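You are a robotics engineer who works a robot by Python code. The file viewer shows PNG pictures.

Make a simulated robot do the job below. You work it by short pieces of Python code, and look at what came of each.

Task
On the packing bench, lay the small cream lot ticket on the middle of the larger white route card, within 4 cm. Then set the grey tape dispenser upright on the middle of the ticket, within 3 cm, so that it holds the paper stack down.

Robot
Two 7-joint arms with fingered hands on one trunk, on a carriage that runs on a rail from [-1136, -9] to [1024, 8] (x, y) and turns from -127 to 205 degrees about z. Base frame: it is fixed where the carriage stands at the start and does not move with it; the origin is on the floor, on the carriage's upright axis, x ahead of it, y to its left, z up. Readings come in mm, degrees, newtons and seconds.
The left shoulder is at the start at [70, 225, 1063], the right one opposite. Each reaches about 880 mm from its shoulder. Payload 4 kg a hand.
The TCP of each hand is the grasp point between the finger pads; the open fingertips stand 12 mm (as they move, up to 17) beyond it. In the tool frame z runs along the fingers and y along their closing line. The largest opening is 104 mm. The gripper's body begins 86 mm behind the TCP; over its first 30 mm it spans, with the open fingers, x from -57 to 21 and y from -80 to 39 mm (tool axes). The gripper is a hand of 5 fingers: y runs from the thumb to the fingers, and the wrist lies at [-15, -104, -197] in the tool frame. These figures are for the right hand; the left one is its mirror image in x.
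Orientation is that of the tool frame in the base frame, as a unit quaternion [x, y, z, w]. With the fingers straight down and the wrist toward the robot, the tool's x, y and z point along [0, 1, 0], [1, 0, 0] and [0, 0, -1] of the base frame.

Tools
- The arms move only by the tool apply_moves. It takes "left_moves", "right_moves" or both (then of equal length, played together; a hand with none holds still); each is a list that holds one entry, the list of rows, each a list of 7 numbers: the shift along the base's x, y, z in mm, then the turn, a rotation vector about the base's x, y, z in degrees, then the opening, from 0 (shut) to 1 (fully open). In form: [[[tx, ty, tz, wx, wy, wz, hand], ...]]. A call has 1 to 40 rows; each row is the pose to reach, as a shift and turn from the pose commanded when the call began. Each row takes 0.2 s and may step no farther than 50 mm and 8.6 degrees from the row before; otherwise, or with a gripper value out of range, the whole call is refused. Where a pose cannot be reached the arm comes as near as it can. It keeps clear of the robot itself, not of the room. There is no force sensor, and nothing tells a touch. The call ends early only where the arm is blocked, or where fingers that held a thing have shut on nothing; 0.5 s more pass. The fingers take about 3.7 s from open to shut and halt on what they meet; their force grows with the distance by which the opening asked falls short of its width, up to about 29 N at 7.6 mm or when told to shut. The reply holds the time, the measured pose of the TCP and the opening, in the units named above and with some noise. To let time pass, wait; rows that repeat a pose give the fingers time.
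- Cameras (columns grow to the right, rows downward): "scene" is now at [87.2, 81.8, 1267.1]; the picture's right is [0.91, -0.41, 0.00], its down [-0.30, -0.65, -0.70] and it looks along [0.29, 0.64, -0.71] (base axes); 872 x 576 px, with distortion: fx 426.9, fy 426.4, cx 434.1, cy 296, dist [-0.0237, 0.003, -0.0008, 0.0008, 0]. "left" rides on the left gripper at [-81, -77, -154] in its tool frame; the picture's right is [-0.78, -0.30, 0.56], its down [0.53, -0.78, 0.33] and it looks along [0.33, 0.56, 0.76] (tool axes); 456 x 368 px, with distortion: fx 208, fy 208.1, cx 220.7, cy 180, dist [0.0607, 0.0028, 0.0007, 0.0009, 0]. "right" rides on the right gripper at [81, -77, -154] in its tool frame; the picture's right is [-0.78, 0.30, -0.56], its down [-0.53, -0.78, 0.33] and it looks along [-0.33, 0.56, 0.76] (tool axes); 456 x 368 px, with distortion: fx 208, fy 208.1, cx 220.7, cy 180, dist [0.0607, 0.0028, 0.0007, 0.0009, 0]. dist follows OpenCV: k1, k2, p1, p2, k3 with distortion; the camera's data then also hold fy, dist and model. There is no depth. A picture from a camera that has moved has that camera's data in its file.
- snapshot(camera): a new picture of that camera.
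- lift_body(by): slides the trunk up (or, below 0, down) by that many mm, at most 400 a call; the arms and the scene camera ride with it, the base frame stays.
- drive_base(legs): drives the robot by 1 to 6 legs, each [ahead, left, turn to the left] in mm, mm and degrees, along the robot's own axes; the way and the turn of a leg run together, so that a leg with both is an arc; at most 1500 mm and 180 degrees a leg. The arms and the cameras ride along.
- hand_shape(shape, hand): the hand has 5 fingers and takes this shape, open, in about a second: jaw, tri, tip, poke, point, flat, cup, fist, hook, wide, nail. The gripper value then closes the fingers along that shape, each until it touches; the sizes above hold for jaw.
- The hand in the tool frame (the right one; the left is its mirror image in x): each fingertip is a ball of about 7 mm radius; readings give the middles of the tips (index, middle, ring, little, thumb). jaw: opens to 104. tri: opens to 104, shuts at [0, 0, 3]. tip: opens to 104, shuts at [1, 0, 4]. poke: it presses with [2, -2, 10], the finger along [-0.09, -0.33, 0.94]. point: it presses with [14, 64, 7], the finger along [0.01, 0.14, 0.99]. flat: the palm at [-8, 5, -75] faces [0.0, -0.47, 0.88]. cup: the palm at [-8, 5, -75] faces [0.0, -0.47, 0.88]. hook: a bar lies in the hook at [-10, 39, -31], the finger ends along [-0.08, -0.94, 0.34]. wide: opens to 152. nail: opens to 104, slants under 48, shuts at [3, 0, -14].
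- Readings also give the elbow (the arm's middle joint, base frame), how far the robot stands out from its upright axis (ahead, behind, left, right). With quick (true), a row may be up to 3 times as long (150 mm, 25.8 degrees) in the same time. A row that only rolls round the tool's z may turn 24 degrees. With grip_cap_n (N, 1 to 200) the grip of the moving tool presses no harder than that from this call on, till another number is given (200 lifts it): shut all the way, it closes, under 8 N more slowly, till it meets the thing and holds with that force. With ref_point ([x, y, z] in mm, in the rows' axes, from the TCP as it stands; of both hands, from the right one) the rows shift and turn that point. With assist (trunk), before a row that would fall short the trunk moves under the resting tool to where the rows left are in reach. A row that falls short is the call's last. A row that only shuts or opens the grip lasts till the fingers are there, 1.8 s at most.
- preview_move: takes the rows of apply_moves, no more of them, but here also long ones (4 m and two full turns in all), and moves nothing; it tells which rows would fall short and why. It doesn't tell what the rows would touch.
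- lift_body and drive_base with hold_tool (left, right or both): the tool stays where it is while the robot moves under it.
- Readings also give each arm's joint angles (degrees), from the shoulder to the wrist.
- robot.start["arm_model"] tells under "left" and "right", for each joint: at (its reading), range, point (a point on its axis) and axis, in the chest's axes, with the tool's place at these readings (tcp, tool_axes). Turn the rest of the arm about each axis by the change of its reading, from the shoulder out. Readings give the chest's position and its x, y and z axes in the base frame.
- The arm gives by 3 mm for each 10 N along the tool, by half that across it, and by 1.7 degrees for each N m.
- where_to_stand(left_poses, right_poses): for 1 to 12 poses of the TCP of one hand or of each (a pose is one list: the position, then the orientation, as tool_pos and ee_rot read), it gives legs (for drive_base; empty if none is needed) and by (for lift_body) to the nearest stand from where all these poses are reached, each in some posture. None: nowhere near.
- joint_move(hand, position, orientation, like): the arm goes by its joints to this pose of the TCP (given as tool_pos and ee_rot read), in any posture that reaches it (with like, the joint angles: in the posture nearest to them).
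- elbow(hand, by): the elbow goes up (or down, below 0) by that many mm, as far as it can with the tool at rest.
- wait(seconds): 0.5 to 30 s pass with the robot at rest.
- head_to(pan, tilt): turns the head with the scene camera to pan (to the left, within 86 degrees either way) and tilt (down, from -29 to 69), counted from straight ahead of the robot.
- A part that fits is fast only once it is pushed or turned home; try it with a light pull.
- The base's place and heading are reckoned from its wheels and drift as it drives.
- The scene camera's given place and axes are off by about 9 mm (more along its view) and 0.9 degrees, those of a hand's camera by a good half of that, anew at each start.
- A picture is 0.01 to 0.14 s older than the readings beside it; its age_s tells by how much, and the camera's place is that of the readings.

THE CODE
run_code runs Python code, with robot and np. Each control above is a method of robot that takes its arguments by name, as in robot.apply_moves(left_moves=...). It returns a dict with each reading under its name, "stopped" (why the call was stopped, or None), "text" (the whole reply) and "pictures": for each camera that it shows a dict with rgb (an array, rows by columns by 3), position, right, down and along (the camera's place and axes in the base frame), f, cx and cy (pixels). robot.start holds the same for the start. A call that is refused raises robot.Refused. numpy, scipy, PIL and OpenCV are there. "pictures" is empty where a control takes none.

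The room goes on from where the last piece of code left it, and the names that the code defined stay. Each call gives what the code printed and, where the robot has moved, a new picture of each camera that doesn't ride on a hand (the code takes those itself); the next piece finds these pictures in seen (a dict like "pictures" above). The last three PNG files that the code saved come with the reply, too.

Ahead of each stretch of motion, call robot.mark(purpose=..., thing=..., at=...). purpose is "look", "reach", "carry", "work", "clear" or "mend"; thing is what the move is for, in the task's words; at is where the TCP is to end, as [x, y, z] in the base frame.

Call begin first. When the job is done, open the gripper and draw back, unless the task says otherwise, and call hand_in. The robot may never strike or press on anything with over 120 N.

Request:
begin()

```text
The code runs in /workdir/runs/start0.
t: 0.0
left_tool_pos: [342.4, 524.2, 1100.4]
left_ee_rot: [0.707, 0.707, 0.0, 0.001]
left_gripper_width: 103.7
left_shape: jaw
left_fingertips: [[-5.7, 58.3, 2.8], [10.8, 58.6, 4.3], [28.3, 60.9, 0.3], [43.8, 56.7, -18.9], [0.0, -58.4, 2.5]]
left_joint angles: [-1.3, 80.0, 60.9, 106.8, 88.5, -113.4, 8.6]
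left_elbow: [77.6, 567.6, 1021.0]
right_tool_pos: [630.9, 64.0, 1046.7]
right_ee_rot: [0.707, 0.707, 0.0, -0.001]
right_gripper_width: 103.6
right_shape: jaw
right_fingertips: [[5.4, 57.9, 2.8], [-11.2, 59.3, 4.5], [-27.7, 58.6, 0.2], [-43.1, 56.6, -18.7], [0.0, -58.9, 1.8]]
right_joint angles: [115.1, 4.6, -95.7, 70.0, -99.0, 79.8, -113.2]
right_elbow: [381.3, -233.2, 1203.8]
trunk travel left (down, up): [-558.0, 382.0]
robot x, y, heading: [1.8, -1.0, 0.0]
stands out: [1245.0, 1357.0, 621.0, 300.0]
chest position: [-2.2, -0.5, 1062.6]
chest axes: [[1.0, 0.0, 0.0], [0.0, 1.0, 0.0], [0.0, 0.0, 1.0]]
head pan, tilt: [65.5, 45.5]
at 0 s; pictures: scene
```

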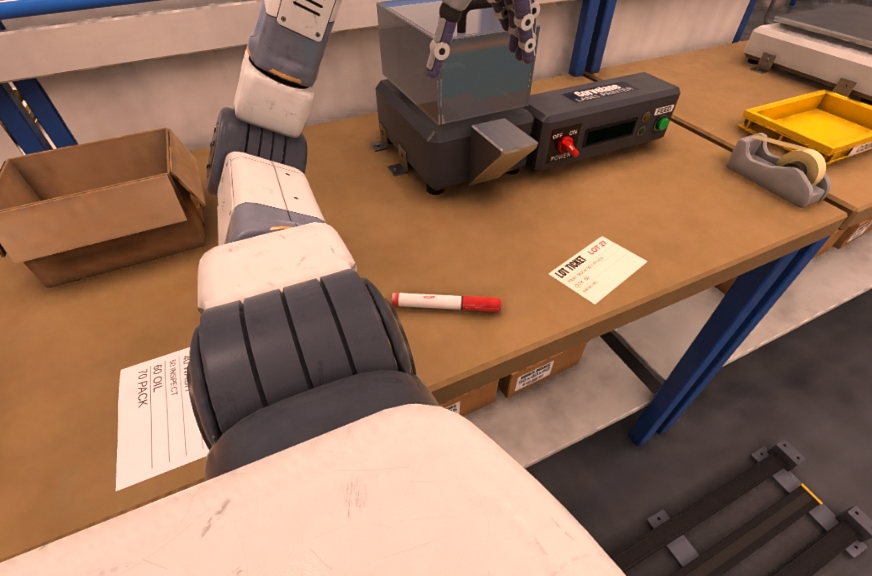

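```python
import json
from PIL import Image
s=robot.start
print(s.keys())
print(s['text'])
print(json.dumps(s['arm_model'],default=lambda o:np.array(o).tolist()))
for k,v in s['pictures'].items():
    print(k,{a:(b if a!='rgb' else b.shape) for a,b in v.items()})
P0=s['pictures']['scene']
Image.fromarray(P0['rgb']).resize((1744,1152),Image.LANCZOS).save('s0.png')
for c in ['left','right']:
    r=robot.snapshot(camera=c)
    p=r['pictures'][c]
    print({a:(b if a!='rgb' else b.shape) for a,b in p.items()})
    Image.fromarray(p['rgb']).resize((912,736),Image.LANCZOS).save(c+'.png')
    globals()['P0'+c]=p
```

```text
dict_keys(['stopped', 'text', 't', 'left_tool_pos', 'left_ee_rot', 'left_gripper_width', 'left_shape', 'left_fingertips', 'left_joint angles', 'left_elbow', 'right_tool_pos', 'right_ee_rot', 'right_gripper_width', 'right_shape', 'right_fingertips', 'right_joint angles', 'right_elbow', 'trunk travel left (down, up)', 'robot x, y, heading', 'stands out', 'chest position', 'chest axes', 'head pan, tilt', 'pictures', 'arm_model'])
t: 0.0
left_tool_pos: [342.4, 524.2, 1100.4]
left_ee_rot: [0.707, 0.707, 0.0, 0.001]
left_gripper_width: 103.7
left_shape: jaw
left_fingertips: [[-5.7, 58.3, 2.8], [10.8, 58.6, 4.3], [28.3, 60.9, 0.3], [43.8, 56.7, -18.9], [0.0, -58.4, 2.5]]
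left_joint angles: [-1.3, 80.0, 60.9, 106.8, 88.5, -113.4, 8.6]
left_elbow: [77.6, 567.6, 1021.0]
right_tool_pos: [630.9, 64.0, 1046.7]
right_ee_rot: [0.707, 0.707, 0.0, -0.001]
right_gripper_width: 103.6
right_shape: jaw
right_fingertips: [[5.4, 57.9, 2.8], [-11.2, 59.3, 4.5], [-27.7, 58.6, 0.2], [-43.1, 56.6, -18.7], [0.0, -58.9, 1.8]]
right_joint angles: [115.1, 4.6, -95.7, 70.0, -99.0, 79.8, -113.2]
right_elbow: [381.3, -233.2, 1203.8]
trunk travel left (down, up): [-558.0, 382.0]
robot x, y, heading: [1.8, -1.0, 0.0]
stands out: [1245.0, 1357.0, 621.0, 300.0]
chest position: [-2.2, -0.5, 1062.6]
chest axes: [[1.0, 0.0, 0.0], [0.0, 1.0, 0.0], [0.0, 0.0, 1.0]]
head pan, tilt: [65.5, 45.5]
{"left": {"at": [-1.28, 79.96, 60.87, 106.75, 88.55, -113.4, 8.64], "range": [[-66.0, 170.0], [-23.0, 147.0], [-147.0, 147.0], [2.0, 144.0], [-164.0, 164.0], [-115.0, 115.0], [-172.0, 172.0]], "point": [[70.0, 155.0, 0.0], [70.0, 225.0, 0.0], [69.6, 325.4, -17.8], [78.8, 562.8, -42.3], [131.3, 568.4, 47.7], [237.0, 538.4, 235.6], [270.1, 538.4, 191.6]], "axis": [[0.0, -1.0, 0.0], [0.9998, 0.0, -0.0223], [0.0039, -0.9847, 0.1742], [0.8626, -0.0848, -0.4987], [-0.4855, 0.138, -0.8633], [-0.1201, -0.9886, -0.0905], [-0.6019, 0.0001, 0.7986]], "slides": [false, false, false, false, false, false, false], "tcp": [341.4, 523.4, 38.3], "tool_axes": [[0.0001, 1.0, 0.0], [1.0, -0.0001, 0.0001], [0.0001, 0.0, -1.0]]}, "right": {"at": [115.13, 4.56, -95.69, 69.97, -98.99, 79.84, -113.18], "range": [[-66.0, 170.0], [-23.0, 147.0], [-147.0, 147.0], [2.0, 144.0], [-164.0, 164.0], [-115.0, 115.0], [-172.0, 172.0]], "point": [[70.0, -155.0, 0.0], [70.0, -225.0, 0.0], [162.0, -233.1, 43.2], [379.1, -232.2, 142.8], [437.9, -147.8, 160.6], [528.4, 49.0, 180.7], [561.5, 49.0, 136.8]], "axis": [[0.0, -1.0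, 0.0], [0.4247, 0.0, -0.9053], [0.9025, -0.0794, 0.4234], [-0.4155, 0.0988, 0.9042], [0.4159, 0.9047, 0.0923], [-0.734, 0.3939, -0.5532], [0.6018, -0.0002, -0.7987]], "slides": [false, false, false, false, false, false, false], "tcp": [632.8, 64.0, -16.6], "tool_axes": [[0.0003, 1.0, 0.0], [1.0, -0.0003, 0.0], [0.0, 0.0, -1.0]]}}
scene {'position': array([  87.2,   81.8, 1267.1]), 'right': array([ 0.91  , -0.4145,  0.    ]), 'down': array([-0.2958, -0.6493, -0.7006]), 'along': array([ 0.2904,  0.6376, -0.7135]), 'f': 426.9, 'cx': 434.1, 'cy': 296.0, 'fy': 426.4, 'dist': array([-0.0237,  0.003 , -0.0008,  0.0008,  0.    ]), 'model': 'radial', 'age_s': 0.028, 'rgb': (576, 872, 3)}
right {'position': array([ 556.7,  146.2, 1201.5]), 'right': array([ 0.296 , -0.7761,  0.5568]), 'down': array([-0.7777, -0.5343, -0.3312]), 'along': array([ 0.5545, -0.335 , -0.7618]), 'f': 208.0, 'cx': 220.7, 'cy': 180.0, 'fy': 208.1, 'dist': array([0.0607, 0.0028, 0.0007, 0.0009, 0.    ]), 'model': 'radial', 'age_s': 0.021, 'rgb': (368, 456, 3)}
left {'position': array([ 264.5,  440.6, 1256.4]), 'right': array([-0.2951, -0.7769, -0.5561]), 'down': array([-0.778 ,  0.5333, -0.3321]), 'along': array([ 0.5546,  0.3346, -0.7619]), 'f': 208.0, 'cx': 220.7, 'cy': 180.0, 'fy': 208.1, 'dist': array([0.0607, 0.0028, 0.0007, 0.0009, 0.    ]), 'model': 'radial', 'age_s': 0.033, 'rgb': (368, 456, 3)}
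{'position': array([ 264.5,  440.6, 1256.4]), 'right': array([-0.2951, -0.7769, -0.5561]), 'down': array([-0.778 ,  0.5333, -0.3321]), 'along': array([ 0.5546,  0.3346, -0.7619]), 'f': 208.0, 'cx': 220.7, 'cy': 180.0, 'fy': 208.1, 'dist': array([0.0607, 0.0028, 0.0007, 0.0009, 0.    ]), 'model': 'radial', 'age_s': 0.033, 'rgb': (368, 456, 3)}
{'position': array([ 556.7,  146.2, 1201.5]), 'right': array([ 0.296 , -0.7761,  0.5568]), 'down': array([-0.7777, -0.5343, -0.3312]), 'along': array([ 0.5545, -0.335 , -0.7618]), 'f': 208.0, 'cx': 220.7, 'cy': 180.0, 'fy': 208.1, 'dist': array([0.0607, 0.0028, 0.0007, 0.0009, 0.    ]), 'model': 'radial', 'age_s': 0.021, 'rgb': (368, 456, 3)}
at 0 s; pictures: s0.png, left.png, right.png
```

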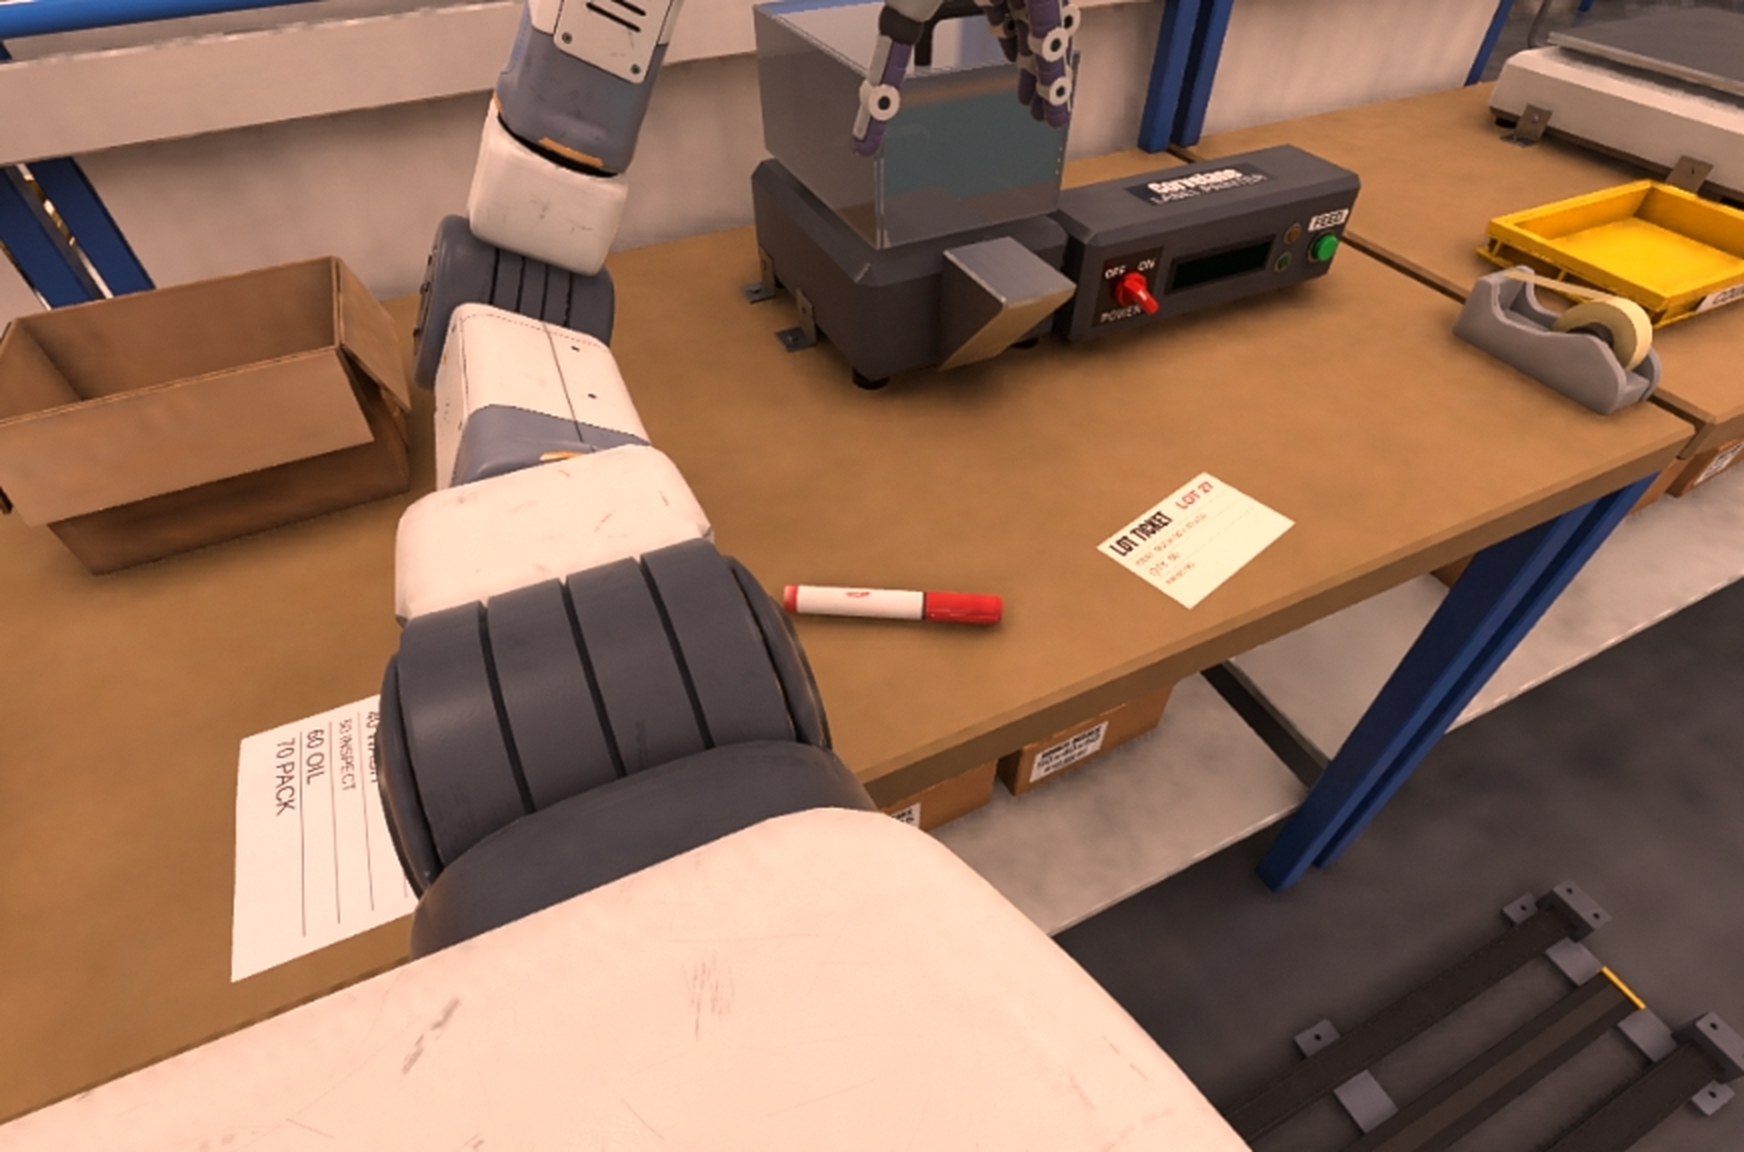

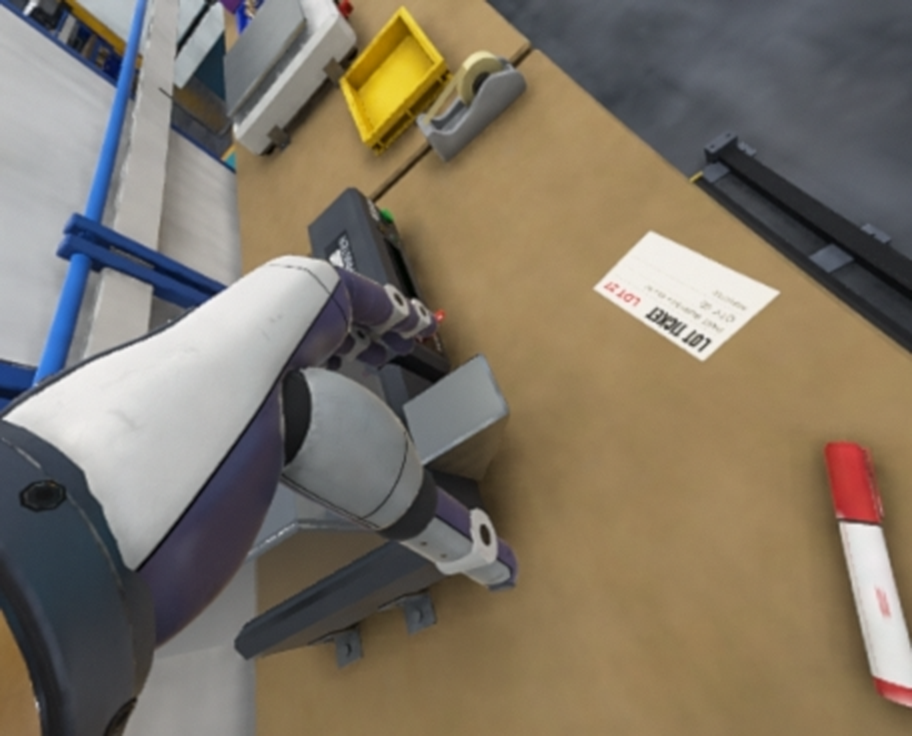

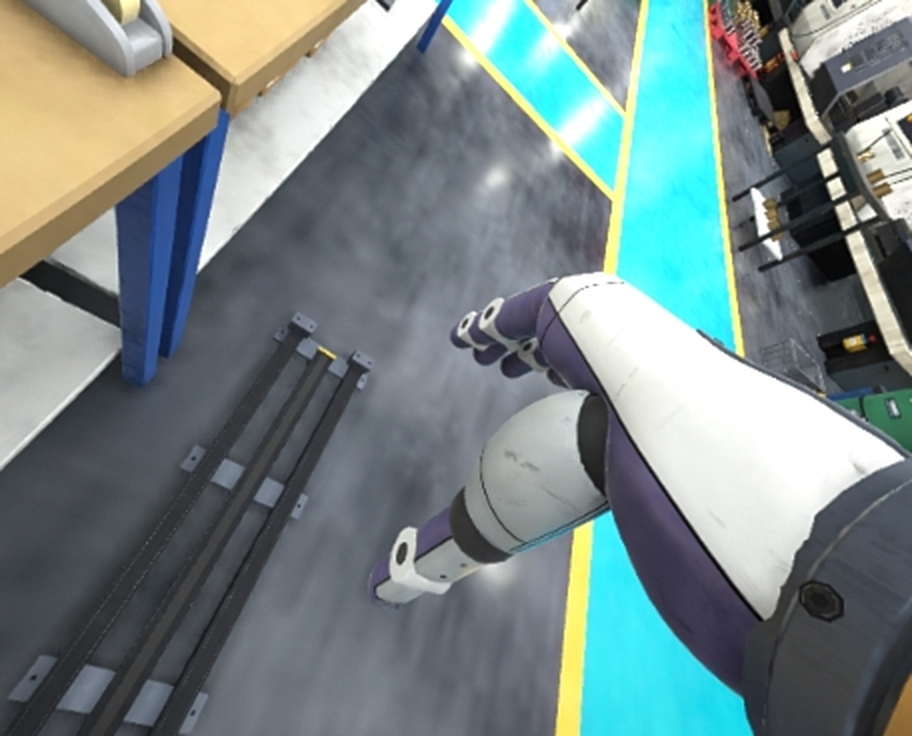

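```python
import cv2
from scipy.spatial.transform import Rotation as Rot
np.set_printoptions(precision=1,suppress=True)
def K(p): return np.array([[p['f'],0,p['cx']],[0,p.get('fy',p['f']),p['cy']],[0,0,1]])
def ray(p,u,v):
    x=cv2.undistortPoints(np.array([[[u,v]]],float),K(p),np.array(p['dist']))[0,0]
    d=x[0]*p['right']+x[1]*p['down']+p['along']
    return np.array(p['position'],float),d/np.linalg.norm(d)
def onz(p,u,v,z):
    o,d=ray(p,u,v); return o+d*(z-o[2])/d[2]
def tri(obs):
    A=np.zeros((3,3));b=np.zeros(3);R=[]
    for p,u,v in obs:
        o,d=ray(p,u,v);M=np.eye(3)-np.outer(d,d);A+=M;b+=M@o;R.append((o,M))
    X=np.linalg.solve(A,b)
    return X,[float(np.linalg.norm(M@(X-o))) for o,M in R]
def proj(p,X):
    X=np.atleast_2d(np.array(X,float))-p['position']
    C=np.stack([X@p['right'],X@p['down'],X@p['along']],1)
    return cv2.projectPoints(C,np.zeros(3),np.zeros(3),K(p),np.array(p['dist']))[0][:,0]
def crop(p,x0,y0,x1,y1,name,sc=6,grid=10):
    from PIL import ImageDraw
    im=Image.fromarray(p['rgb'][y0:y1,x0:x1]).resize(((x1-x0)*sc,(y1-y0)*sc),Image.BICUBIC)
    d=ImageDraw.Draw(im)
    if grid:
        for x in range((x0+grid-1)//grid*grid,x1,grid):
            X=(x-x0+.5)*sc; d.line([(X,0),(X,8)],fill=(0,255,255)); d.text((X+2,8),str(x),fill=(0,255,255))
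        for y in range((y0+grid-1)//grid*grid,y1,grid):
            Y=(y-y0+.5)*sc; d.line([(0,Y),(8,Y)],fill=(0,255,255)); d.text((10,Y-4),str(y),fill=(0,255,255))
    im.save(name)
h=lambda u,v:((u+.5)/2-.5,(v+.5)/2-.5)
S=[(1204,473),(1097,548),(1190,608),(1294,523)]
L=[(594,288),(702,360),(779,293),(652,231)]
for a,b in zip(S,L):
    print(tri([(P0,*h(*a)),(P0left,*h(*b))]))
print('corner',tri([(P0,*h(1693,428)),(P0left,*h(533,52)),(P0right,*h(219,95))]))
print('marker',tri([(P0,*h(1002,609)),(P0left,*h(847,444))]))
crop(P0,700,110,860,240,'a.png',7)
crop(P0left,190,10,290,100,'b.png',10)
crop(P0,530,220,670,320,'c.png',8)
```

```text
(array([500.6, 423.9, 894.7]), [3.3557809144346105, 3.3557809144347917])
(array([390.6, 393.4, 891.1]), [1.542348624281213, 1.5423486242812394])
(array([410.3, 325.8, 889.9]), [2.665616323173341, 2.6656163231732695])
(array([519.5, 356.4, 893.8]), [4.0512390342662306, 4.051239034266182])
corner (array([898.8, 309.6, 877.7]), [13.6442128453493, 8.219980206976622, 11.24775380520188])
marker (array([301.9, 365.5, 899.5]), [1.1525718687895468, 1.1525718687896667])
at 0 s; pictures: a.png, b.png, c.png
```

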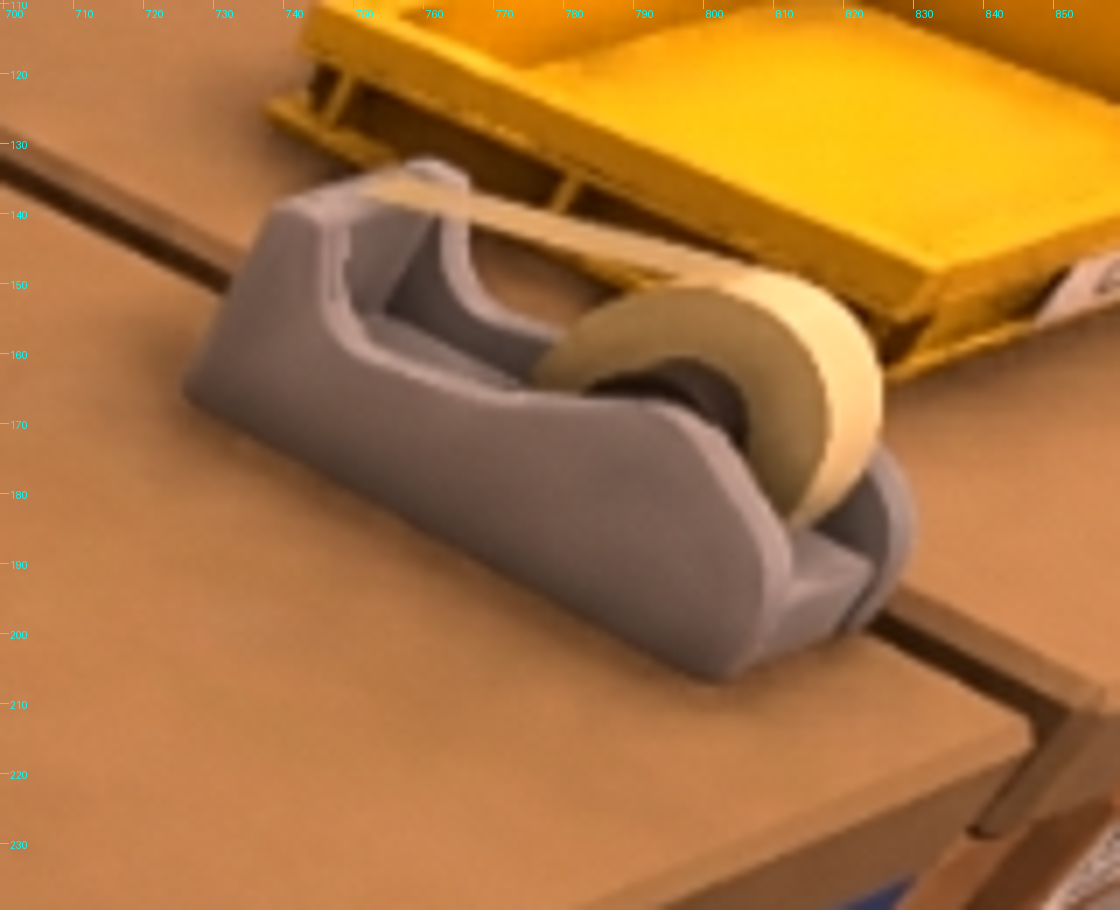

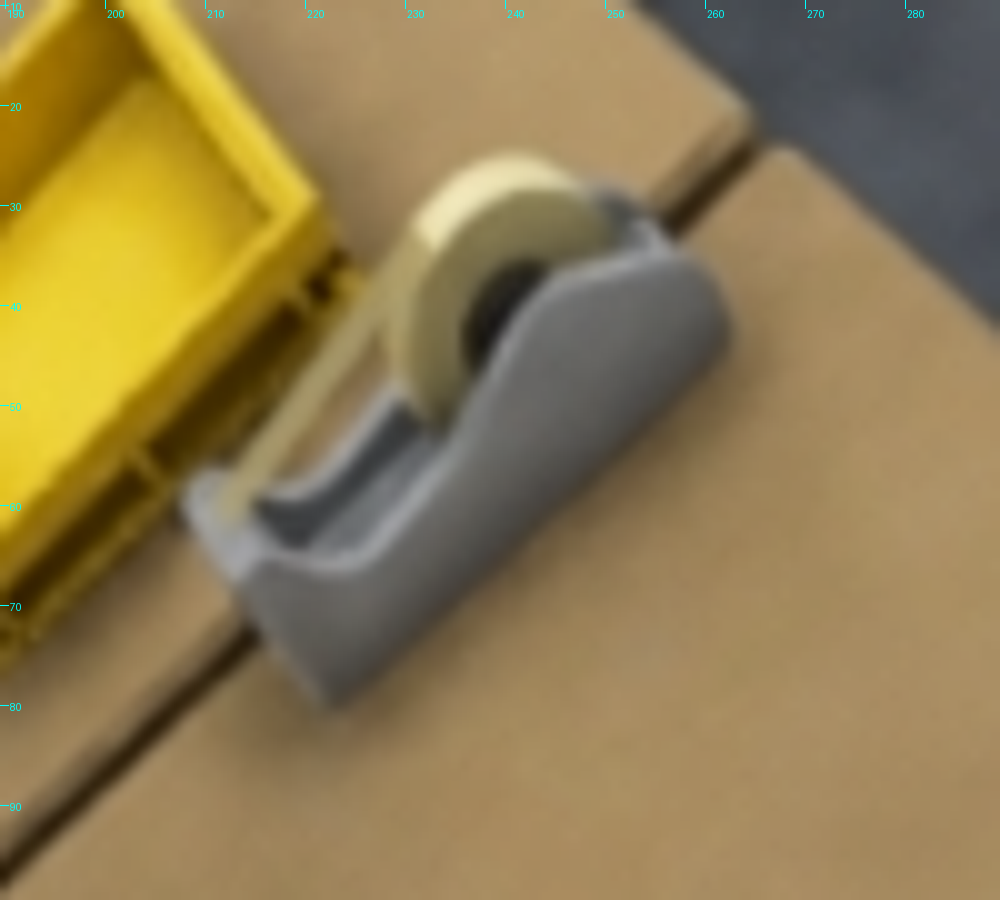

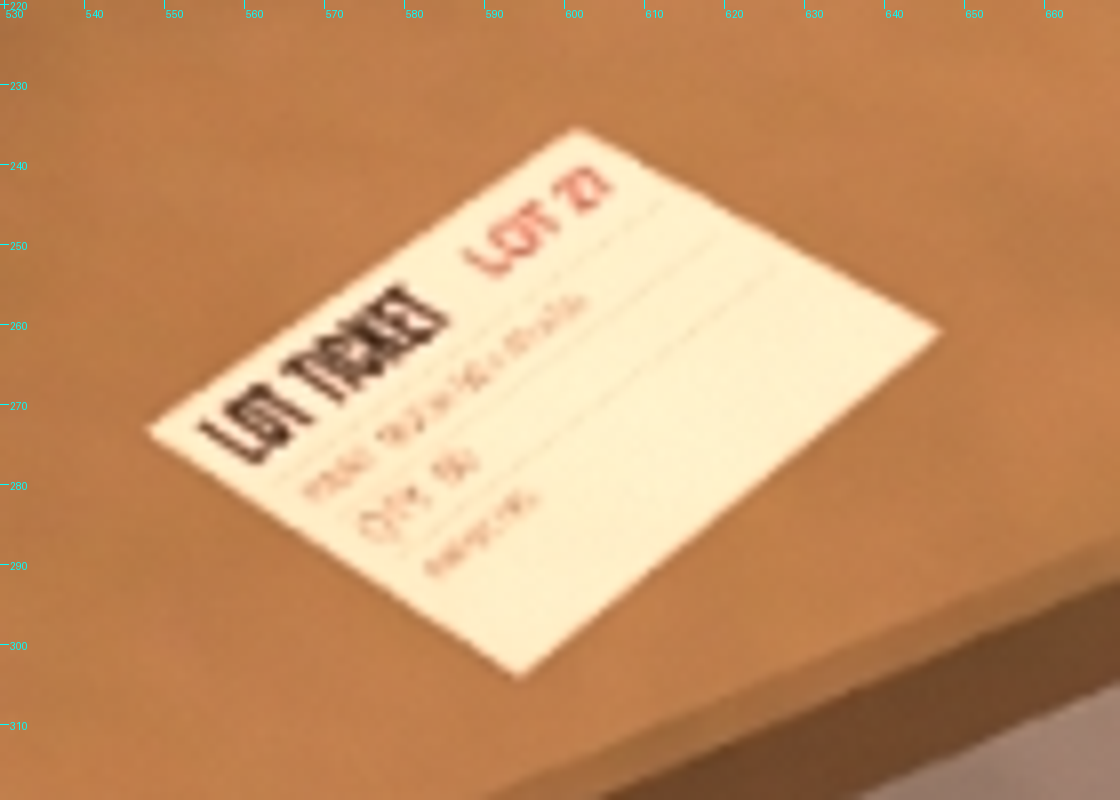

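```python
Z=892
def sp(u,v,z=Z): return onz(P0,*h(u,v),z)
def lp(u,v,z=Z): return onz(P0left,*h(u,v),z)
print('card',sp(242,740),sp(232,980),sp(410,912),sp(378,696))
print('box bottom',sp(95,575),sp(408,490))
for z in (980,1000,1020): print(' box top',z,sp(338,346,z),sp(333,257,z),sp(10,322,z))
print('edge scene',onz(P0,530+610/8,220+798/8,Z-4),onz(P0,669.5,220+580/8,Z-4),onz(P0,530+490/8,220+798/8,Z),onz(P0,669.5,220+538/8,Z),sp(865,783,Z-4))
print('edge left',lp(911,352),lp(700,185),lp(540,52))
print('chute',tri([(P0,*h(1075,287)),(P0left,*h(481,354))]),tri([(P0,*h(1005,305)),(P0left,*h(508,413))]))
print('switch',tri([(P0,*h(1150,307)),(P0left,*h(440,316))]))
print('printer foot',sp(870,385),'tab',tri([(P0,*h(795,340)),(P0left,*h(420,614))]))
for z in (1000,1020,1040): print(' hopper base',z,sp(880,250,z),sp(1058,210,z))
for z in (1100,1120,1140): print(' hopper top',z,sp(880,85,z),sp(1078,55,z))
print('marker',sp(785,598,900),sp(1002,609,900))
print('disp', tri([(P0,725.5,165),(P0left,222.5,79.5)]), onz(P0,725.5,165,Z),onz(P0,801,207,Z),onz(P0,822,199,Z),onz(P0left,222.5,79.5,Z),onz(P0left,262,44,Z))
def ori(head,pitch):
    # head: heading of the hand (deg), pitch: tool z below horizontal (90 = straight down), fingers on top / ahead
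    a=np.radians(head);t=np.radians(pitch)
    f=np.array([np.cos(a),np.sin(a),0]);u=np.array([0,0,1.])
    z=f*np.cos(t)-u*np.sin(t); y=f*np.sin(t)+u*np.cos(t); x=np.cross(y,z)
    return Rot.from_matrix(np.stack([x,y,z],1))
cmd={'left':[np.array(s['left_tool_pos']),Rot.from_quat(s['left_ee_rot']),1.0],'right':[np.array(s['right_tool_pos']),Rot.from_quat(s['right_ee_rot']),1.0]}
def row(hand,p,R,g):
    p0,R0,_=cmd[hand]
    return [*map(float,np.array(p)-p0),*map(float,(R*R0.inv()).as_rotvec(degrees=True)),float(g)]
for h0 in (-74,-40,-15,0,15):
    r=robot.preview_move(left_moves=[[row('left',[475,380,960],ori(h0,90),.3),row('left',[475,380,900],ori(h0,90),.3),row('left',[460,345,900],ori(h0+74,90),.3),row('left',[460,400,1050],ori(h0+40,90),.3)]])
    print(h0,r['text'])
r=robot.preview_move(right_moves=[[row('right',[460,220,892],ori(90,5),.4),row('right',[460,280,892],ori(90,5),.4),row('right',[460,300,970],ori(90,30),.4),row('right',[460,360,905],ori(90,35),.4)]])
print(r)
```

```text
card [-109.9  454.9  892. ] [-107.5  317.2  892. ] [-34.1 318.  892. ] [-41.3 456.4 892. ]
box bottom [-205.3  636.5  892. ] [-13.6 643.5 892. ]
 box top 980 [-23.2 695.5 980. ] [-25.5 847.8 980. ] [-239.3  835.1  980. ]
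 box top 1000 [ -15.5  652.7 1000. ] [ -17.7  794.5 1000. ] [-216.5  782.6 1000. ]
 box top 1020 [  -7.8  610.  1020. ] [  -9.8  741.1 1020. ] [-193.8  730.2 1020. ]
edge scene [410.5 300.2 888. ] [514.2 302.9 888. ] [391.  305.2 892. ] [516.9 307.6 892. ] [183.1 297.  888. ]
edge left [335.2 306.7 892. ] [528.5 308.  892. ] [850.1 314.9 892. ]
chute (array([ 434.6,  518.8, 1004.8]), [2.2765359631354576, 2.2765359631356232]) (array([ 382.2,  519.2, 1003.3]), [1.2989128768922407, 1.2989128768922757])
switch (array([541.7, 559.6, 948.1]), [4.116746988308058, 4.116746988308041])
printer foot [338.5 631.2 892. ] tab (array([303.8, 704.4, 902.9]), [1.4127636187097061, 1.4127636187097445])
 hopper base 1000 [ 348.2  635.2 1000. ] [ 507.5  644.2 1000. ]
 hopper base 1020 [ 328.7  593.7 1020. ] [ 476.   602.1 1020. ]
 hopper base 1040 [ 309.1  552.3 1040. ] [ 444.6  560.  1040. ]
 hopper top 1100 [ 359.9  662.6 1100. ] [ 525.3  672.4 1100. ]
 hopper top 1120 [ 327.3  593.1 1120. ] [ 472.9  601.7 1120. ]
 hopper top 1140 [ 294.6  523.6 1140. ] [ 420.4  531.  1140. ]
marker [189.1 426.4 900. ] [302.7 364.7 900. ]
disp (array([810.7, 482.1, 904.3]), [6.834137168804839, 6.834137168804633]) [850.5 499.9 892. ] [847.9 356.  892. ] [902.4 356.7 892. ] [817.5 484.9 892. ] [814.6 354.8 892. ]
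-74 every row is in reach
left fingertips at the last pose, as now bent (base frame): [[504.0, 362.0, 1048.0], [514.0, 375.0, 1047.0], [524.0, 389.0, 1051.0], [530.0, 403.0, 1070.0], [410.0, 432.0, 1049.0]]
-40 every row is in reach
left fingertips at the last pose, as now bent (base frame): [[517.0, 393.0, 1048.0], [518.0, 410.0, 1047.0], [519.0, 427.0, 1051.0], [516.0, 442.0, 1070.0], [400.0, 399.0, 1049.0]]
-15 every row is in reach
left fingertips at the last pose, as now bent (base frame): [[514.0, 418.0, 1048.0], [508.0, 434.0, 1047.0], [502.0, 450.0, 1051.0], [493.0, 462.0, 1070.0], [406.0, 374.0, 1049.0]]
0 every row is in reach
left fingertips at the last pose, as now bent (base frame): [[507.0, 432.0, 1048.0], [497.0, 446.0, 1047.0], [487.0, 459.0, 1051.0], [475.0, 469.0, 1070.0], [414.0, 361.0, 1049.0]]
15 every row is in reach
left fingertips at the last pose, as now bent (base frame): [[497.0, 443.0, 1048.0], [484.0, 454.0, 1047.0], [471.0, 464.0, 1051.0], [457.0, 471.0, 1070.0], [425.0, 351.0, 1049.0]]
{'stopped': None, 'text': 'every row is in reach\nright fingertips at the last pose, as now bent (base frame): [[456.0, 396.0, 950.0], [473.0, 397.0, 951.0], [490.0, 394.0, 953.0], [505.0, 377.0, 962.0], [462.0, 328.0, 855.0]]', 'every row is in reach': '', 'right fingertips at the last pose, as now bent (base frame)': [[456.0, 396.0, 950.0], [473.0, 397.0, 951.0], [490.0, 394.0, 953.0], [505.0, 377.0, 962.0], [462.0, 328.0, 855.0]], 'pictures': {}}
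at 0 s; pictures: scene
```

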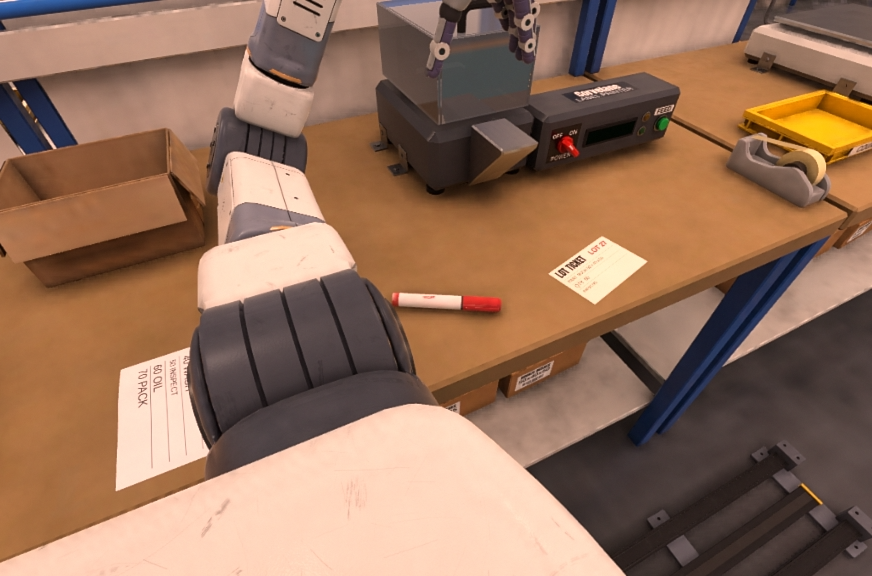

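```python
from scipy.optimize import least_squares
AM=s['arm_model']
def fk(hand,q,chest=None):
    m=AM[hand];R=np.eye(3);t=np.zeros(3);pts=[]
    for i in range(7):
        p=np.array(m['point'][i]);a=np.array(m['axis'][i]);a=a/np.linalg.norm(a)
        pts.append(R@p+t)
        Ri=Rot.from_rotvec(a*np.radians(q[i]-m['at'][i])).as_matrix()
        t=R@(p-Ri@p)+t;R=R@Ri
    c=np.array(chest if chest is not None else last['chest position'])
    return R@np.array(m['tcp'])+t+c,Rot.from_matrix(R@np.array(m['tool_axes']).T),np.array(pts)+c
last=s
def ik(hand,p,R,q0,ez=None,chest=None):
    lo,hi=np.array(AM[hand]['range']).T
    def f(q):
        P,Q,pts=fk(hand,q,chest)
        r=[*(P-p),*((Q*R.inv()).as_rotvec()*300)]
        if ez is not None: r.append((pts[3][2]-ez)*.1)
        return np.r_[r,(q-q0)*.01]
    o=least_squares(f,np.clip(q0,lo+.1,hi-.1),bounds=(lo,hi))
    return o.x,np.linalg.norm(o.fun[:6])
q0=np.array(s['left_joint angles'])
print('min-norm path')
q=q0.copy()
for t in np.linspace(0,1,11)[1:]:
    p=np.array([342,524,1100])*(1-t)+t*np.array([474,380,900]);q,e=ik('left',p,ori(-55*t,90),q);print(q,round(e,1),fk('left',q)[2][3])
for t in np.linspace(0,1,5)[1:]:
    q,e=ik('left',np.array([474,380-40*t,900]),ori(-55+75*t,90),q);print(q,round(e,1),fk('left',q)[2][3])
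for ez in (1030,1080,1130):
    q,e=ik('left',np.array([474,380,980]),ori(-55,90),q0,ez);print('ez',ez,q,e,fk('left',q)[2][[3,5]])
    for t in (.25,.5,.75):
        P,Q,pts=fk('left',q0*(1-t)+q*t);print('   jm',P,Q.apply([0,0,1]),pts[3])
    for t in np.linspace(0,1,5)[1:]:
        q,e=ik('left',np.array([474,380,980-80*t]),ori(-55,90),q)
    print('  down',q,fk('left',q)[2][3])
    for t in np.linspace(0,1,9)[1:]:
        q,e=ik('left',np.array([474,380-40*t,900]),ori(-55+75*t,90),q)
    print('  turn',q,fk('left',q)[2][3])
q=np.array(s['right_joint angles'])
for t in np.linspace(0,1,11)[1:]:
    p=np.array([631,64,1047])*(1-t)+t*np.array([470,230,895]);q,e=ik('right',p,ori(90*t,90-85*t),q);print(q,round(e,1),fk('right',q)[2][3])
```

```text
min-norm path
[  -2.5   78.5   57.9  108.1   90.3 -109.2    5.6] 0.0 [  76.2  561.  1010.9]
[  -3.5   77.3   54.9  109.4   92.1 -105.4    2.3] 0.0 [  75.6  559.7 1003.1]
[  -4.5   76.5   51.5  110.3   93.7 -101.3   -1.3] 0.0 [ 75.1 558.8 997.9]
[ -5.5  76.4  47.6 110.8  95.4 -96.9  -5.4] 0.0 [ 74.9 558.4 995.9]
[ -6.4  77.   43.1 110.8  97.3 -92.2  -9.8] 0.0 [ 75.3 558.8 997.9]
[ -7.2  78.5  38.  110.4  99.6 -86.9 -14.7] 0.0 [  76.5  560.1 1005.2]
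[ -8.1  81.4  32.2 109.5 102.9 -80.7 -20.2] 0.0 [  78.9  562.2 1020.3]
[-10.7  86.7  26.5 108.1 108.2 -72.7 -26.9] 0.0 [  83.4  564.4 1048.6]
[-18.   94.1  24.3 106.3 116.1 -63.7 -35.5] 0.0 [  95.1  563.  1087.8]
[-27.6 100.8  25.9 104.  124.  -57.1 -44.9] 0.0 [ 117.3  556.8 1118.4]
[-22.4  95.7  24.8 112.9 104.  -53.9 -13.7] 0.0 [ 100.6  562.  1094.6]
[-21.1  95.3  24.6 120.7  84.8 -54.9  18.8] 0.0 [  99.1  562.2 1093.1]
[-24.4 101.2  25.9 126.5  70.7 -58.9  51.2] 0.0 [ 115.   556.3 1123. ]
[-30.2 110.8  29.3 129.3  64.9 -66.5  80.6] 0.0 [ 148.3  538.8 1166.2]
ez 1030 [ 57.8  76.4 -31.6 100.8 107.7 -86.3 -30.6] 0.006699953346531887 [[ 153.1  552.5 1029.1]
 [ 426.4  474.1 1177.3]]
   jm [ 381.8  492.3 1069.2] [-0.  0. -1.] [  95.4  560.6 1015.5]
   jm [ 419.3  455.3 1038.7] [-0.  0. -1.] [ 115.4  558.3 1014.9]
   jm [ 450.2  416.2 1009.2] [-0.  0. -1.] [ 135.2  555.5 1019.4]
  down [ 46.2  81.3 -35.4 104.  108.4 -72.  -36.8] [ 124.3  558.8 1030.9]
  turn [ 51.   72.9 -39.1 129.3  55.1 -92.9  65.3] [ 164.7  545.7 1004.2]
ez 1080 [ 99.   81.9 -80.3 100.8 115.8 -77.3 -34.2] 0.010311737360735044 [[ 133.9  558.3 1076.5]
 [ 426.4  474.1 1177.3]]
   jm [ 394.5  474.7 1072.9] [-0.  0. -1.] [ 103.6  561.2 1026.2]
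   jm [ 433.8  428.3 1045. ] [-0.  0. -1.] [ 123.6  559.7 1040. ]
   jm [ 459.   394.6 1014.5] [-0.  0. -1.] [ 133.9  558.6 1058.3]
  down [ 91.6  84.6 -85.8 104.  114.1 -65.8 -39.4] [ 119.4  561.1 1065.5]
  turn [ 93.   78.5 -86.2 129.3  59.8 -82.7  71.8] [ 154.8  553.7 1068.5]
ez 1130 [ 151.9   78.2 -140.8  100.8  125.   -68.7  -39.5] 0.03464538034877263 [[ 120.1  554.7 1127.5]
 [ 426.5  474.1 1177.3]]
   jm [ 409.9  449.4 1069.2] [-0.  0. -1.] [ 118.5  559.5 1028. ]
   jm [ 451.4  383.2 1043.8] [-0.  0. -1.] [ 146.1  555.9 1057.9]
   jm [ 469.8  356.6 1014.6] [-0.  0. -1.] [ 147.2  553.9 1097. ]
  down [ 145.3   81.2 -145.2  104.   121.4  -59.2  -43.3] [ 117.2  558.8 1105.2]
  turn [ 144.9   71.8 -144.4  129.3   64.1  -69.4   79.1] [ 148.7  543.8 1149.3]
[ 114.5    8.5  -96.6   83.2 -108.1   72.2 -108.8] 0.0 [ 377.3 -256.2 1201.4]
[ 112.6   12.1  -97.6   94.3 -120.    65.1 -104. ] 0.0 [ 379.5 -277.4 1189.6]
[ 108.6   15.4  -98.1  102.9 -134.9   58.8  -99.2] 0.0 [ 384.3 -296.7 1166.3]
[ 102.    18.6  -97.7  108.7 -152.    52.6  -95.5] 0.0 [ 389.8 -314.9 1128.3]
[  72.2   19.6  -74.   111.3 -164.    49.3 -120.2] 0.0 [ 380.5 -321.6  967.9]
[  53.3   16.7  -61.1  110.4 -164.    35.5 -141. ] 0.0 [ 338.7 -306.4  872.7]
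[  49.8   17.9  -63.5  106.1 -164.    15.8 -143.4] 0.0 [ 324.9 -313.2  857.1]
[  48.9   17.3  -67.6   98.5 -164.    -4.4 -143.5] 0.0 [ 321.4 -309.2  851.3]
[  49.    14.   -71.9   88.1 -164.   -24.5 -142.3] 0.0 [ 324.2 -289.4  847.8]
[  49.2    7.9  -75.7   74.8 -164.   -44.2 -139.9] 0.0 [ 327.9 -252.8  844.5]
at 0 s; pictures: none, as the robot has not moved
```

```python
qr0=np.array(s['right_joint angles'])
for ez in (860,920,980):
    q,e=ik('right',np.array([465,200,900]),ori(90,8),np.array([60,10,-80,80,0,55,35.]),ez);print('ez',ez,q,e,fk('right',q)[2][[3,5]])
    qq=qr0.copy()
    for t in np.linspace(0,1,9)[1:]:
        P,Q,pts=fk('right',qr0*(1-t)+q*t);qq,e=ik('right',P,Q,qq);print('   jm',P,np.round(Q.apply([0,0,1])*100),pts[3],qq)
    for t in np.linspace(0,1,5)[1:]:
        qq,e=ik('right',np.array([465,200+80*t,900]),ori(90,8),qq)
    print('  pinch',qq,fk('right',qq)[2][3])
    for t in np.linspace(0,1,5)[1:]:
        qq,e=ik('right',np.array([465,280+70*t,900+30*t]),ori(90,8+30*t),qq);print('  lay',qq,fk('right',qq)[2][3])
```

```text
ez 860 [ 52.   14.7 -78.6  82.5  19.8  40.8  39.4] 0.001060028419977438 [[ 333.1 -292.7  859.9]
 [ 480.    -9.9  824.1]]
   jm [579.7 116.6 981.1] [-31.  38. -87.] [ 393.2 -240.4 1162.1] [105.1   5.9 -90.3  71.6 -87.2  77.2 -94. ]
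   jm [529.4 161.1 949.4] [-47.  69. -55.] [ 403.2 -247.8 1117.1] [ 95.7   7.  -85.9  73.1 -74.6  73.6 -73.8]
   jm [491.5 193.4 939.5] [-42.  89. -18.] [ 407.  -255.3 1071.2] [ 87.1   8.1 -82.7  74.7 -61.2  69.1 -53.3]
   jm [469.6 212.7 938.3] [-21.  98.   6.] [ 404.3 -262.7 1025.4] [ 79.1   9.2 -80.5  76.2 -47.1  63.5 -33. ]
   jm [460.3 220.8 936.1] [ 4. 99. 11.] [ 395.3 -270.2  980.5] [ 71.6  10.3 -79.   77.8 -32.3  57.5 -13.3]
   jm [458.3 220.2 928.9] [18. 98.  0.] [ 380.2 -277.7  937.4] [ 64.3  11.6 -77.9  79.4 -16.8  51.4   5.7]
   jm [460.  212.9 916.7] [ 15.  98. -12.] [ 359.3 -285.2  897. ] [ 57.2  12.9 -76.9  80.9  -0.8  45.6  24.2]
   jm [465. 200. 900.] [ -0.  99. -14.] [ 333.1 -292.7  859.9] [ 50.1  14.3 -75.9  82.5  15.5  40.2  42.3]
  pinch [ 51.    1.4 -76.4  71.   14.9  39.3  40.4] [ 335.2 -214.6  852. ]
  lay [ 56.4   1.5 -79.4  73.9  15.   30.1  43.9] [ 353.3 -214.5  877.2]
  lay [ 63.2   0.6 -83.4  75.4  15.8  22.2  48.6] [ 372.4 -209.1  911.1]
  lay [ 71.5  -1.4 -88.6  75.4  17.5  16.   54.5] [ 389.7 -197.3  955.2]
  lay [ 81.2  -4.7 -95.2  73.6  20.3  12.2  61.8] [ 400.8 -177.8 1009.3]
ez 920 [ 65.1  15.1 -97.3  82.5  46.   48.2  23.3] 0.0028099317532806435 [[ 369.  -295.1  919.8]
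 [ 480.    -9.9  824.1]]
   jm [573.2 107.5 978.8] [-34.  34. -87.] [ 390.4 -240.8 1170.6] [105.4   6.1 -90.6  71.6 -85.8  79.5 -95.7]
   jm [516.  146.2 945.9] [-53.  63. -56.] [ 399.9 -248.6 1134.6] [ 96.4   7.4 -86.6  73.1 -71.8  77.9 -76.5]
   jm [472.2 176.1 937.2] [-51.  84. -21.] [ 405.1 -256.4 1097.9] [ 88.1   8.6 -83.8  74.7 -57.3  74.7 -56.3]
   jm [447.2 196.3 939.5] [-31.  95.   4.] [ 406.2 -264.2 1060.8] [ 80.4   9.7 -82.1  76.2 -42.4  69.7 -35.9]
   jm [438.9 207.3 941.6] [-7. 99. 11.] [ 403. -272. 1024.] [ 73.3  11.  -81.1  77.8 -27.1  63.4 -16. ]
   jm [442.2 210.5 937. ] [10. 99.  3.] [ 395.6 -279.7  987.9] [ 66.4  12.3 -80.6  79.4 -11.4  56.2   3.1]
   jm [451.9 207.7 923.4] [ 11.  99. -10.] [ 384.2 -287.4  953. ] [ 59.5  13.5 -80.1  80.9   4.6  48.7  21.3]
   jm [465. 200. 900.] [ -0.  99. -14.] [ 369.  -295.1  919.8] [ 52.4  14.8 -79.2  82.5  20.9  41.   38.7]
  pinch [ 53.1   1.9 -79.6  71.   20.5  40.   37. ] [ 342.1 -217.   860.9]
  lay [ 58.3   1.8 -82.1  73.9  20.8  30.7  40.2] [ 358.8 -216.2  885.8]
  lay [ 64.7   0.7 -85.5  75.4  21.6  22.7  44.5] [ 376.1 -209.9  918.8]
  lay [ 72.7  -1.4 -90.2  75.4  23.3  16.5  50.1] [ 391.8 -197.4  961.6]
  lay [ 82.2  -4.8 -96.5  73.6  26.   12.7  57.3] [ 401.5 -177.3 1014.6]
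ez 980 [  77.2   11.7 -114.9   82.5   65.6   58.9   14.2] 0.003718002380313978 [[ 394.1 -276.8  979.6]
 [ 480.    -9.9  824.1]]
   jm [566.4 100.1 975.7] [-36.  30. -88.] [ 387.8 -238.3 1178.4] [105.9   5.9 -91.2  71.6 -84.8  81.9 -96.6]
   jm [501.7 133.  940.3] [-58.  56. -59.] [ 396.3 -243.7 1150.6] [ 97.4   7.  -87.9  73.1 -69.9  82.4 -77.4]
   jm [450.9 160.4 931. ] [-59.  77. -25.] [ 402.3 -249.2 1122.3] [ 89.5   8.1 -85.8  74.7 -54.4  80.6 -56.9]
   jm [420.8 181.5 935.4] [-42.  91.  -0.] [ 405.7 -254.7 1093.6] [ 82.3   9.4 -84.7  76.2 -38.5  76.1 -36. ]
   jm [411.7 196.  941.6] [-19.  98.   8.] [ 406.6 -260.2 1064.8] [ 75.5  10.7 -84.3  77.8 -22.7  69.5 -15.9]
   jm [419.6 203.8 941. ] [ -1. 100.   2.] [ 404.9 -265.7 1036. ] [ 68.9  12.1 -84.2  79.4  -6.8  61.3   3. ]
   jm [439.1 205.3 928.2] [  4. 100.  -8.] [ 400.8 -271.2 1007.5] [ 62.1  13.6 -83.7  80.9   9.2  51.9  20.4]
   jm [465. 200. 900.] [ -0.  99. -14.] [ 394.1 -276.8  979.6] [ 54.5  15.1 -82.3  82.5  25.6  41.8  35.6]
  pinch [ 54.9   2.2 -82.4  71.   25.4  40.7  34.2] [ 348.  -218.6  869.1]
  lay [ 60.    2.  -84.5  73.9  25.8  31.4  37. ] [ 363.5 -217.3  893.8]
  lay [ 66.2   0.8 -87.5  75.4  26.8  23.3  41. ] [ 379.4 -210.4  925.9]
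  lay [ 73.8  -1.4 -91.8  75.4  28.4  17.   46.4] [ 393.6 -197.3  967.5]
  lay [ 83.1  -4.9 -97.7  73.6  30.9  13.1  53.5] [ 402.1 -176.7 1019.5]
at 0 s; pictures: none, as the robot has not moved
```

```python
from scipy.spatial.transform import Slerp
def show(r,hands=('left','right')):
    print('t',r['t'],'stopped',r['stopped'],'base',r['robot x, y, heading'],'chest',r['chest position'])
    for k in hands:
        p=np.array(r[k+'_tool_pos']);R=Rot.from_quat(r[k+'_ee_rot'])
        print(k,p,'err',p-cmd[k][0],(R*cmd[k][1].inv()).as_rotvec(degrees=True),'w',r[k+'_gripper_width'],'elbow',r[k+'_elbow'],'q',r[k+'_joint angles'])
        print('   tips',r[k+'_fingertips']); print('   tips base',np.round(p+R.apply(r[k+'_fingertips']),1).tolist())
def play(left=None,right=None,preview=False,**kw):
    global last
    a={}
    for k,pp in (('left',left),('right',right)):
        if pp: a[k+'_moves']=[[row(k,*x) for x in pp]]
    if preview: return robot.preview_move(**a)['text']
    r=robot.apply_moves(**a,**kw);last=r
    for k,pp in (('left',left),('right',right)):
        if pp: cmd[k]=[np.array(pp[-1][0],float),pp[-1][1],pp[-1][2]]
    if r['stopped']: print(r['text'])
    show(r,[k for k,pp in (('left',left),('right',right)) if pp])
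    return r
def seg(a,b,n,ease=False):
    sl=Slerp([0,1],Rot.concatenate([a[1],b[1]]));out=[]
    for t in np.linspace(0,1,n+1)[1:]:
        if ease: t=min(1,.5*t+.5*(3*t*t-2*t**3))
        out.append([np.array(a[0],float)*(1-t)+np.array(b[0],float)*t,sl(t),a[2]*(1-t)+b[2]*t])
    return out
def steps(hand,pp):
    pp=[cmd[hand]]+pp
    return max(np.linalg.norm(b[0]-a[0]) for a,b in zip(pp,pp[1:])),max(np.degrees((b[1]*a[1].inv()).magnitude()) for a,b in zip(pp,pp[1:]))
def snap(c,name=None,sc=2):
    p=robot.snapshot(camera=c)['pictures'][c]
    H,W=p['rgb'].shape[:2]
    if name is not False: Image.fromarray(p['rgb']).resize((W*sc,H*sc),Image.LANCZOS).save(name or c+'.png')
    return p
n=22
Lp=seg(cmd['left'],[[474,380,990],ori(-55,90),.3],n,True)
for x in Lp:
    t=(1100.4-x[0][2])/110.4; x[0][2]=1100.4-110.4*max(t,0)**1.6
qg,e=ik('right',np.array([465,200,903]),ori(90,8),np.array([60,10,-80,80,0,55,35.]),870)
# blend of straight and joint-space path keeps wrist away from its limit
st=seg(cmd['right'],[[465,200,903],ori(90,8),.45],200)
dense=[]
for i,t in enumerate(np.linspace(0,1,201)[1:]):
    P,Q,_=fk('right',qr0*(1-t)+qg*t)
    w=.75
    dense.append([st[i][0]*(1-w)+P*w,Slerp([0,1],Rot.concatenate([st[i][1],Q]))(w),st[i][2]])
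dense[-1]=st[-1]
d=np.cumsum([0]+[np.degrees((b[1]*a[1].inv()).magnitude())+.05*np.linalg.norm(b[0]-a[0]) for a,b in zip(dense,dense[1:])])
Rp=[dense[min(199,int(np.searchsorted(d,d[-1]*t)))] for t in np.linspace(0,1,n+1)[1:]]
print(steps('left',Lp),steps('right',Rp))
qq=qr0.copy()
for x in Rp:
    qq,e=ik('right',x[0],x[1],qq);print(x[0],qq,round(e,1))
print(play(Lp,Rp,preview=True))
```

```text
(np.float64(13.110822419685979), np.float64(3.1198409559287366)) (np.float64(48.127380129399846), np.float64(91.00143385032464))
[ 606.6   88.2 1012.9] [ 110.6    6.3  -93.1   73.1  -95.1   77.4 -104.3] 0.0
[582.8 110.  990. ] [106.7   7.4 -90.9  75.5 -91.3  75.4 -96.1] 0.0
[559.4 130.  973.7] [102.9   8.2 -88.9  77.4 -87.4  73.5 -87.9] 0.0
[539.4 146.5 963.6] [ 99.7   8.8 -87.2  78.6 -83.5  72.  -80.5] 0.0
[519.3 163.  956.5] [ 96.2   9.1 -85.5  79.4 -78.7  70.3 -72.1] 0.0
[504.1 175.7 952.8] [ 93.1   9.4 -84.   79.8 -74.1  69.  -64.5] 0.0
[492.2 185.8 950.4] [ 90.2   9.5 -82.8  79.7 -69.2  67.9 -57.1] 0.0
[483.5 193.6 948.3] [ 87.3   9.6 -81.7  79.2 -64.2  67.  -50. ] 0.0
[482.9 194.1 948.2] [ 66.9  15.4 -75.4  81.5 -25.7  52.3  -7.1] 0.0
[482.9 194.1 948.2] [ 66.9  15.4 -75.4  81.5 -25.7  52.3  -7.1] 0.0
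[482.9 194.1 948.2] [ 66.9  15.4 -75.4  81.5 -25.7  52.3  -7.1] 0.0
[482.9 194.1 948.2] [ 66.9  15.4 -75.4  81.5 -25.7  52.3  -7.1] 0.0
[482.9 194.1 948.2] [ 66.9  15.4 -75.4  81.5 -25.7  52.3  -7.1] 0.0
[482.9 194.1 948.2] [ 66.9  15.4 -75.4  81.5 -25.7  52.3  -7.1] 0.0
[479.4 197.2 946.8] [ 65.8  15.4 -75.5  82.5 -23.   50.2  -3. ] 0.0
[474.4 201.7 943.5] [ 63.7  15.4 -75.7  83.8 -17.7  46.7   4.3] 0.0
[471.1 204.2 939.5] [ 61.8  15.3 -75.7  84.5 -12.7  44.2  10.8] 0.0
[468.6 205.5 933.9] [ 59.5  15.2 -75.6  84.9  -7.   42.1  17.6] 0.0
[466.8 205.6 927.1] [ 57.1  15.1 -75.5  84.8  -1.3  40.6  24.3] 0.0
[465.7 204.6 920. ] [ 54.8  14.9 -75.4  84.5   4.1  39.8  30.4] 0.0
[465.  202.7 912. ] [ 52.4  14.6 -75.3  83.9   9.4  39.5  36.6] 0.0
[465. 200. 903.] [ 49.9  14.3 -75.3  82.9  14.8  39.7  42.9] 0.0
right hand would fall short: row 9, 10, 11, 12, 13, 14, 15, 16, 17, 18, 19, 20, 21, 22 (row 9: joint 5 at its end (1 is at the shoulder); short by 2.0 mm and 124.0 degrees; another posture of the arm reaches the last pose; with assist the robot looks for a place from which the rows are in reach)
left fingertips at the last pose, as now bent (base frame): [[501.0, 328.0, 988.0], [516.0, 337.0, 987.0], [530.0, 346.0, 991.0], [541.0, 357.0, 1010.0], [439.0, 428.0, 989.0]]
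right fingertips at the last pose, as now bent (base frame): [[461.0, 211.0, 960.0], [478.0, 212.0, 960.0], [495.0, 208.0, 961.0], [510.0, 189.0, 962.0], [467.0, 194.0, 844.0]]
at 0 s; pictures: scene
```

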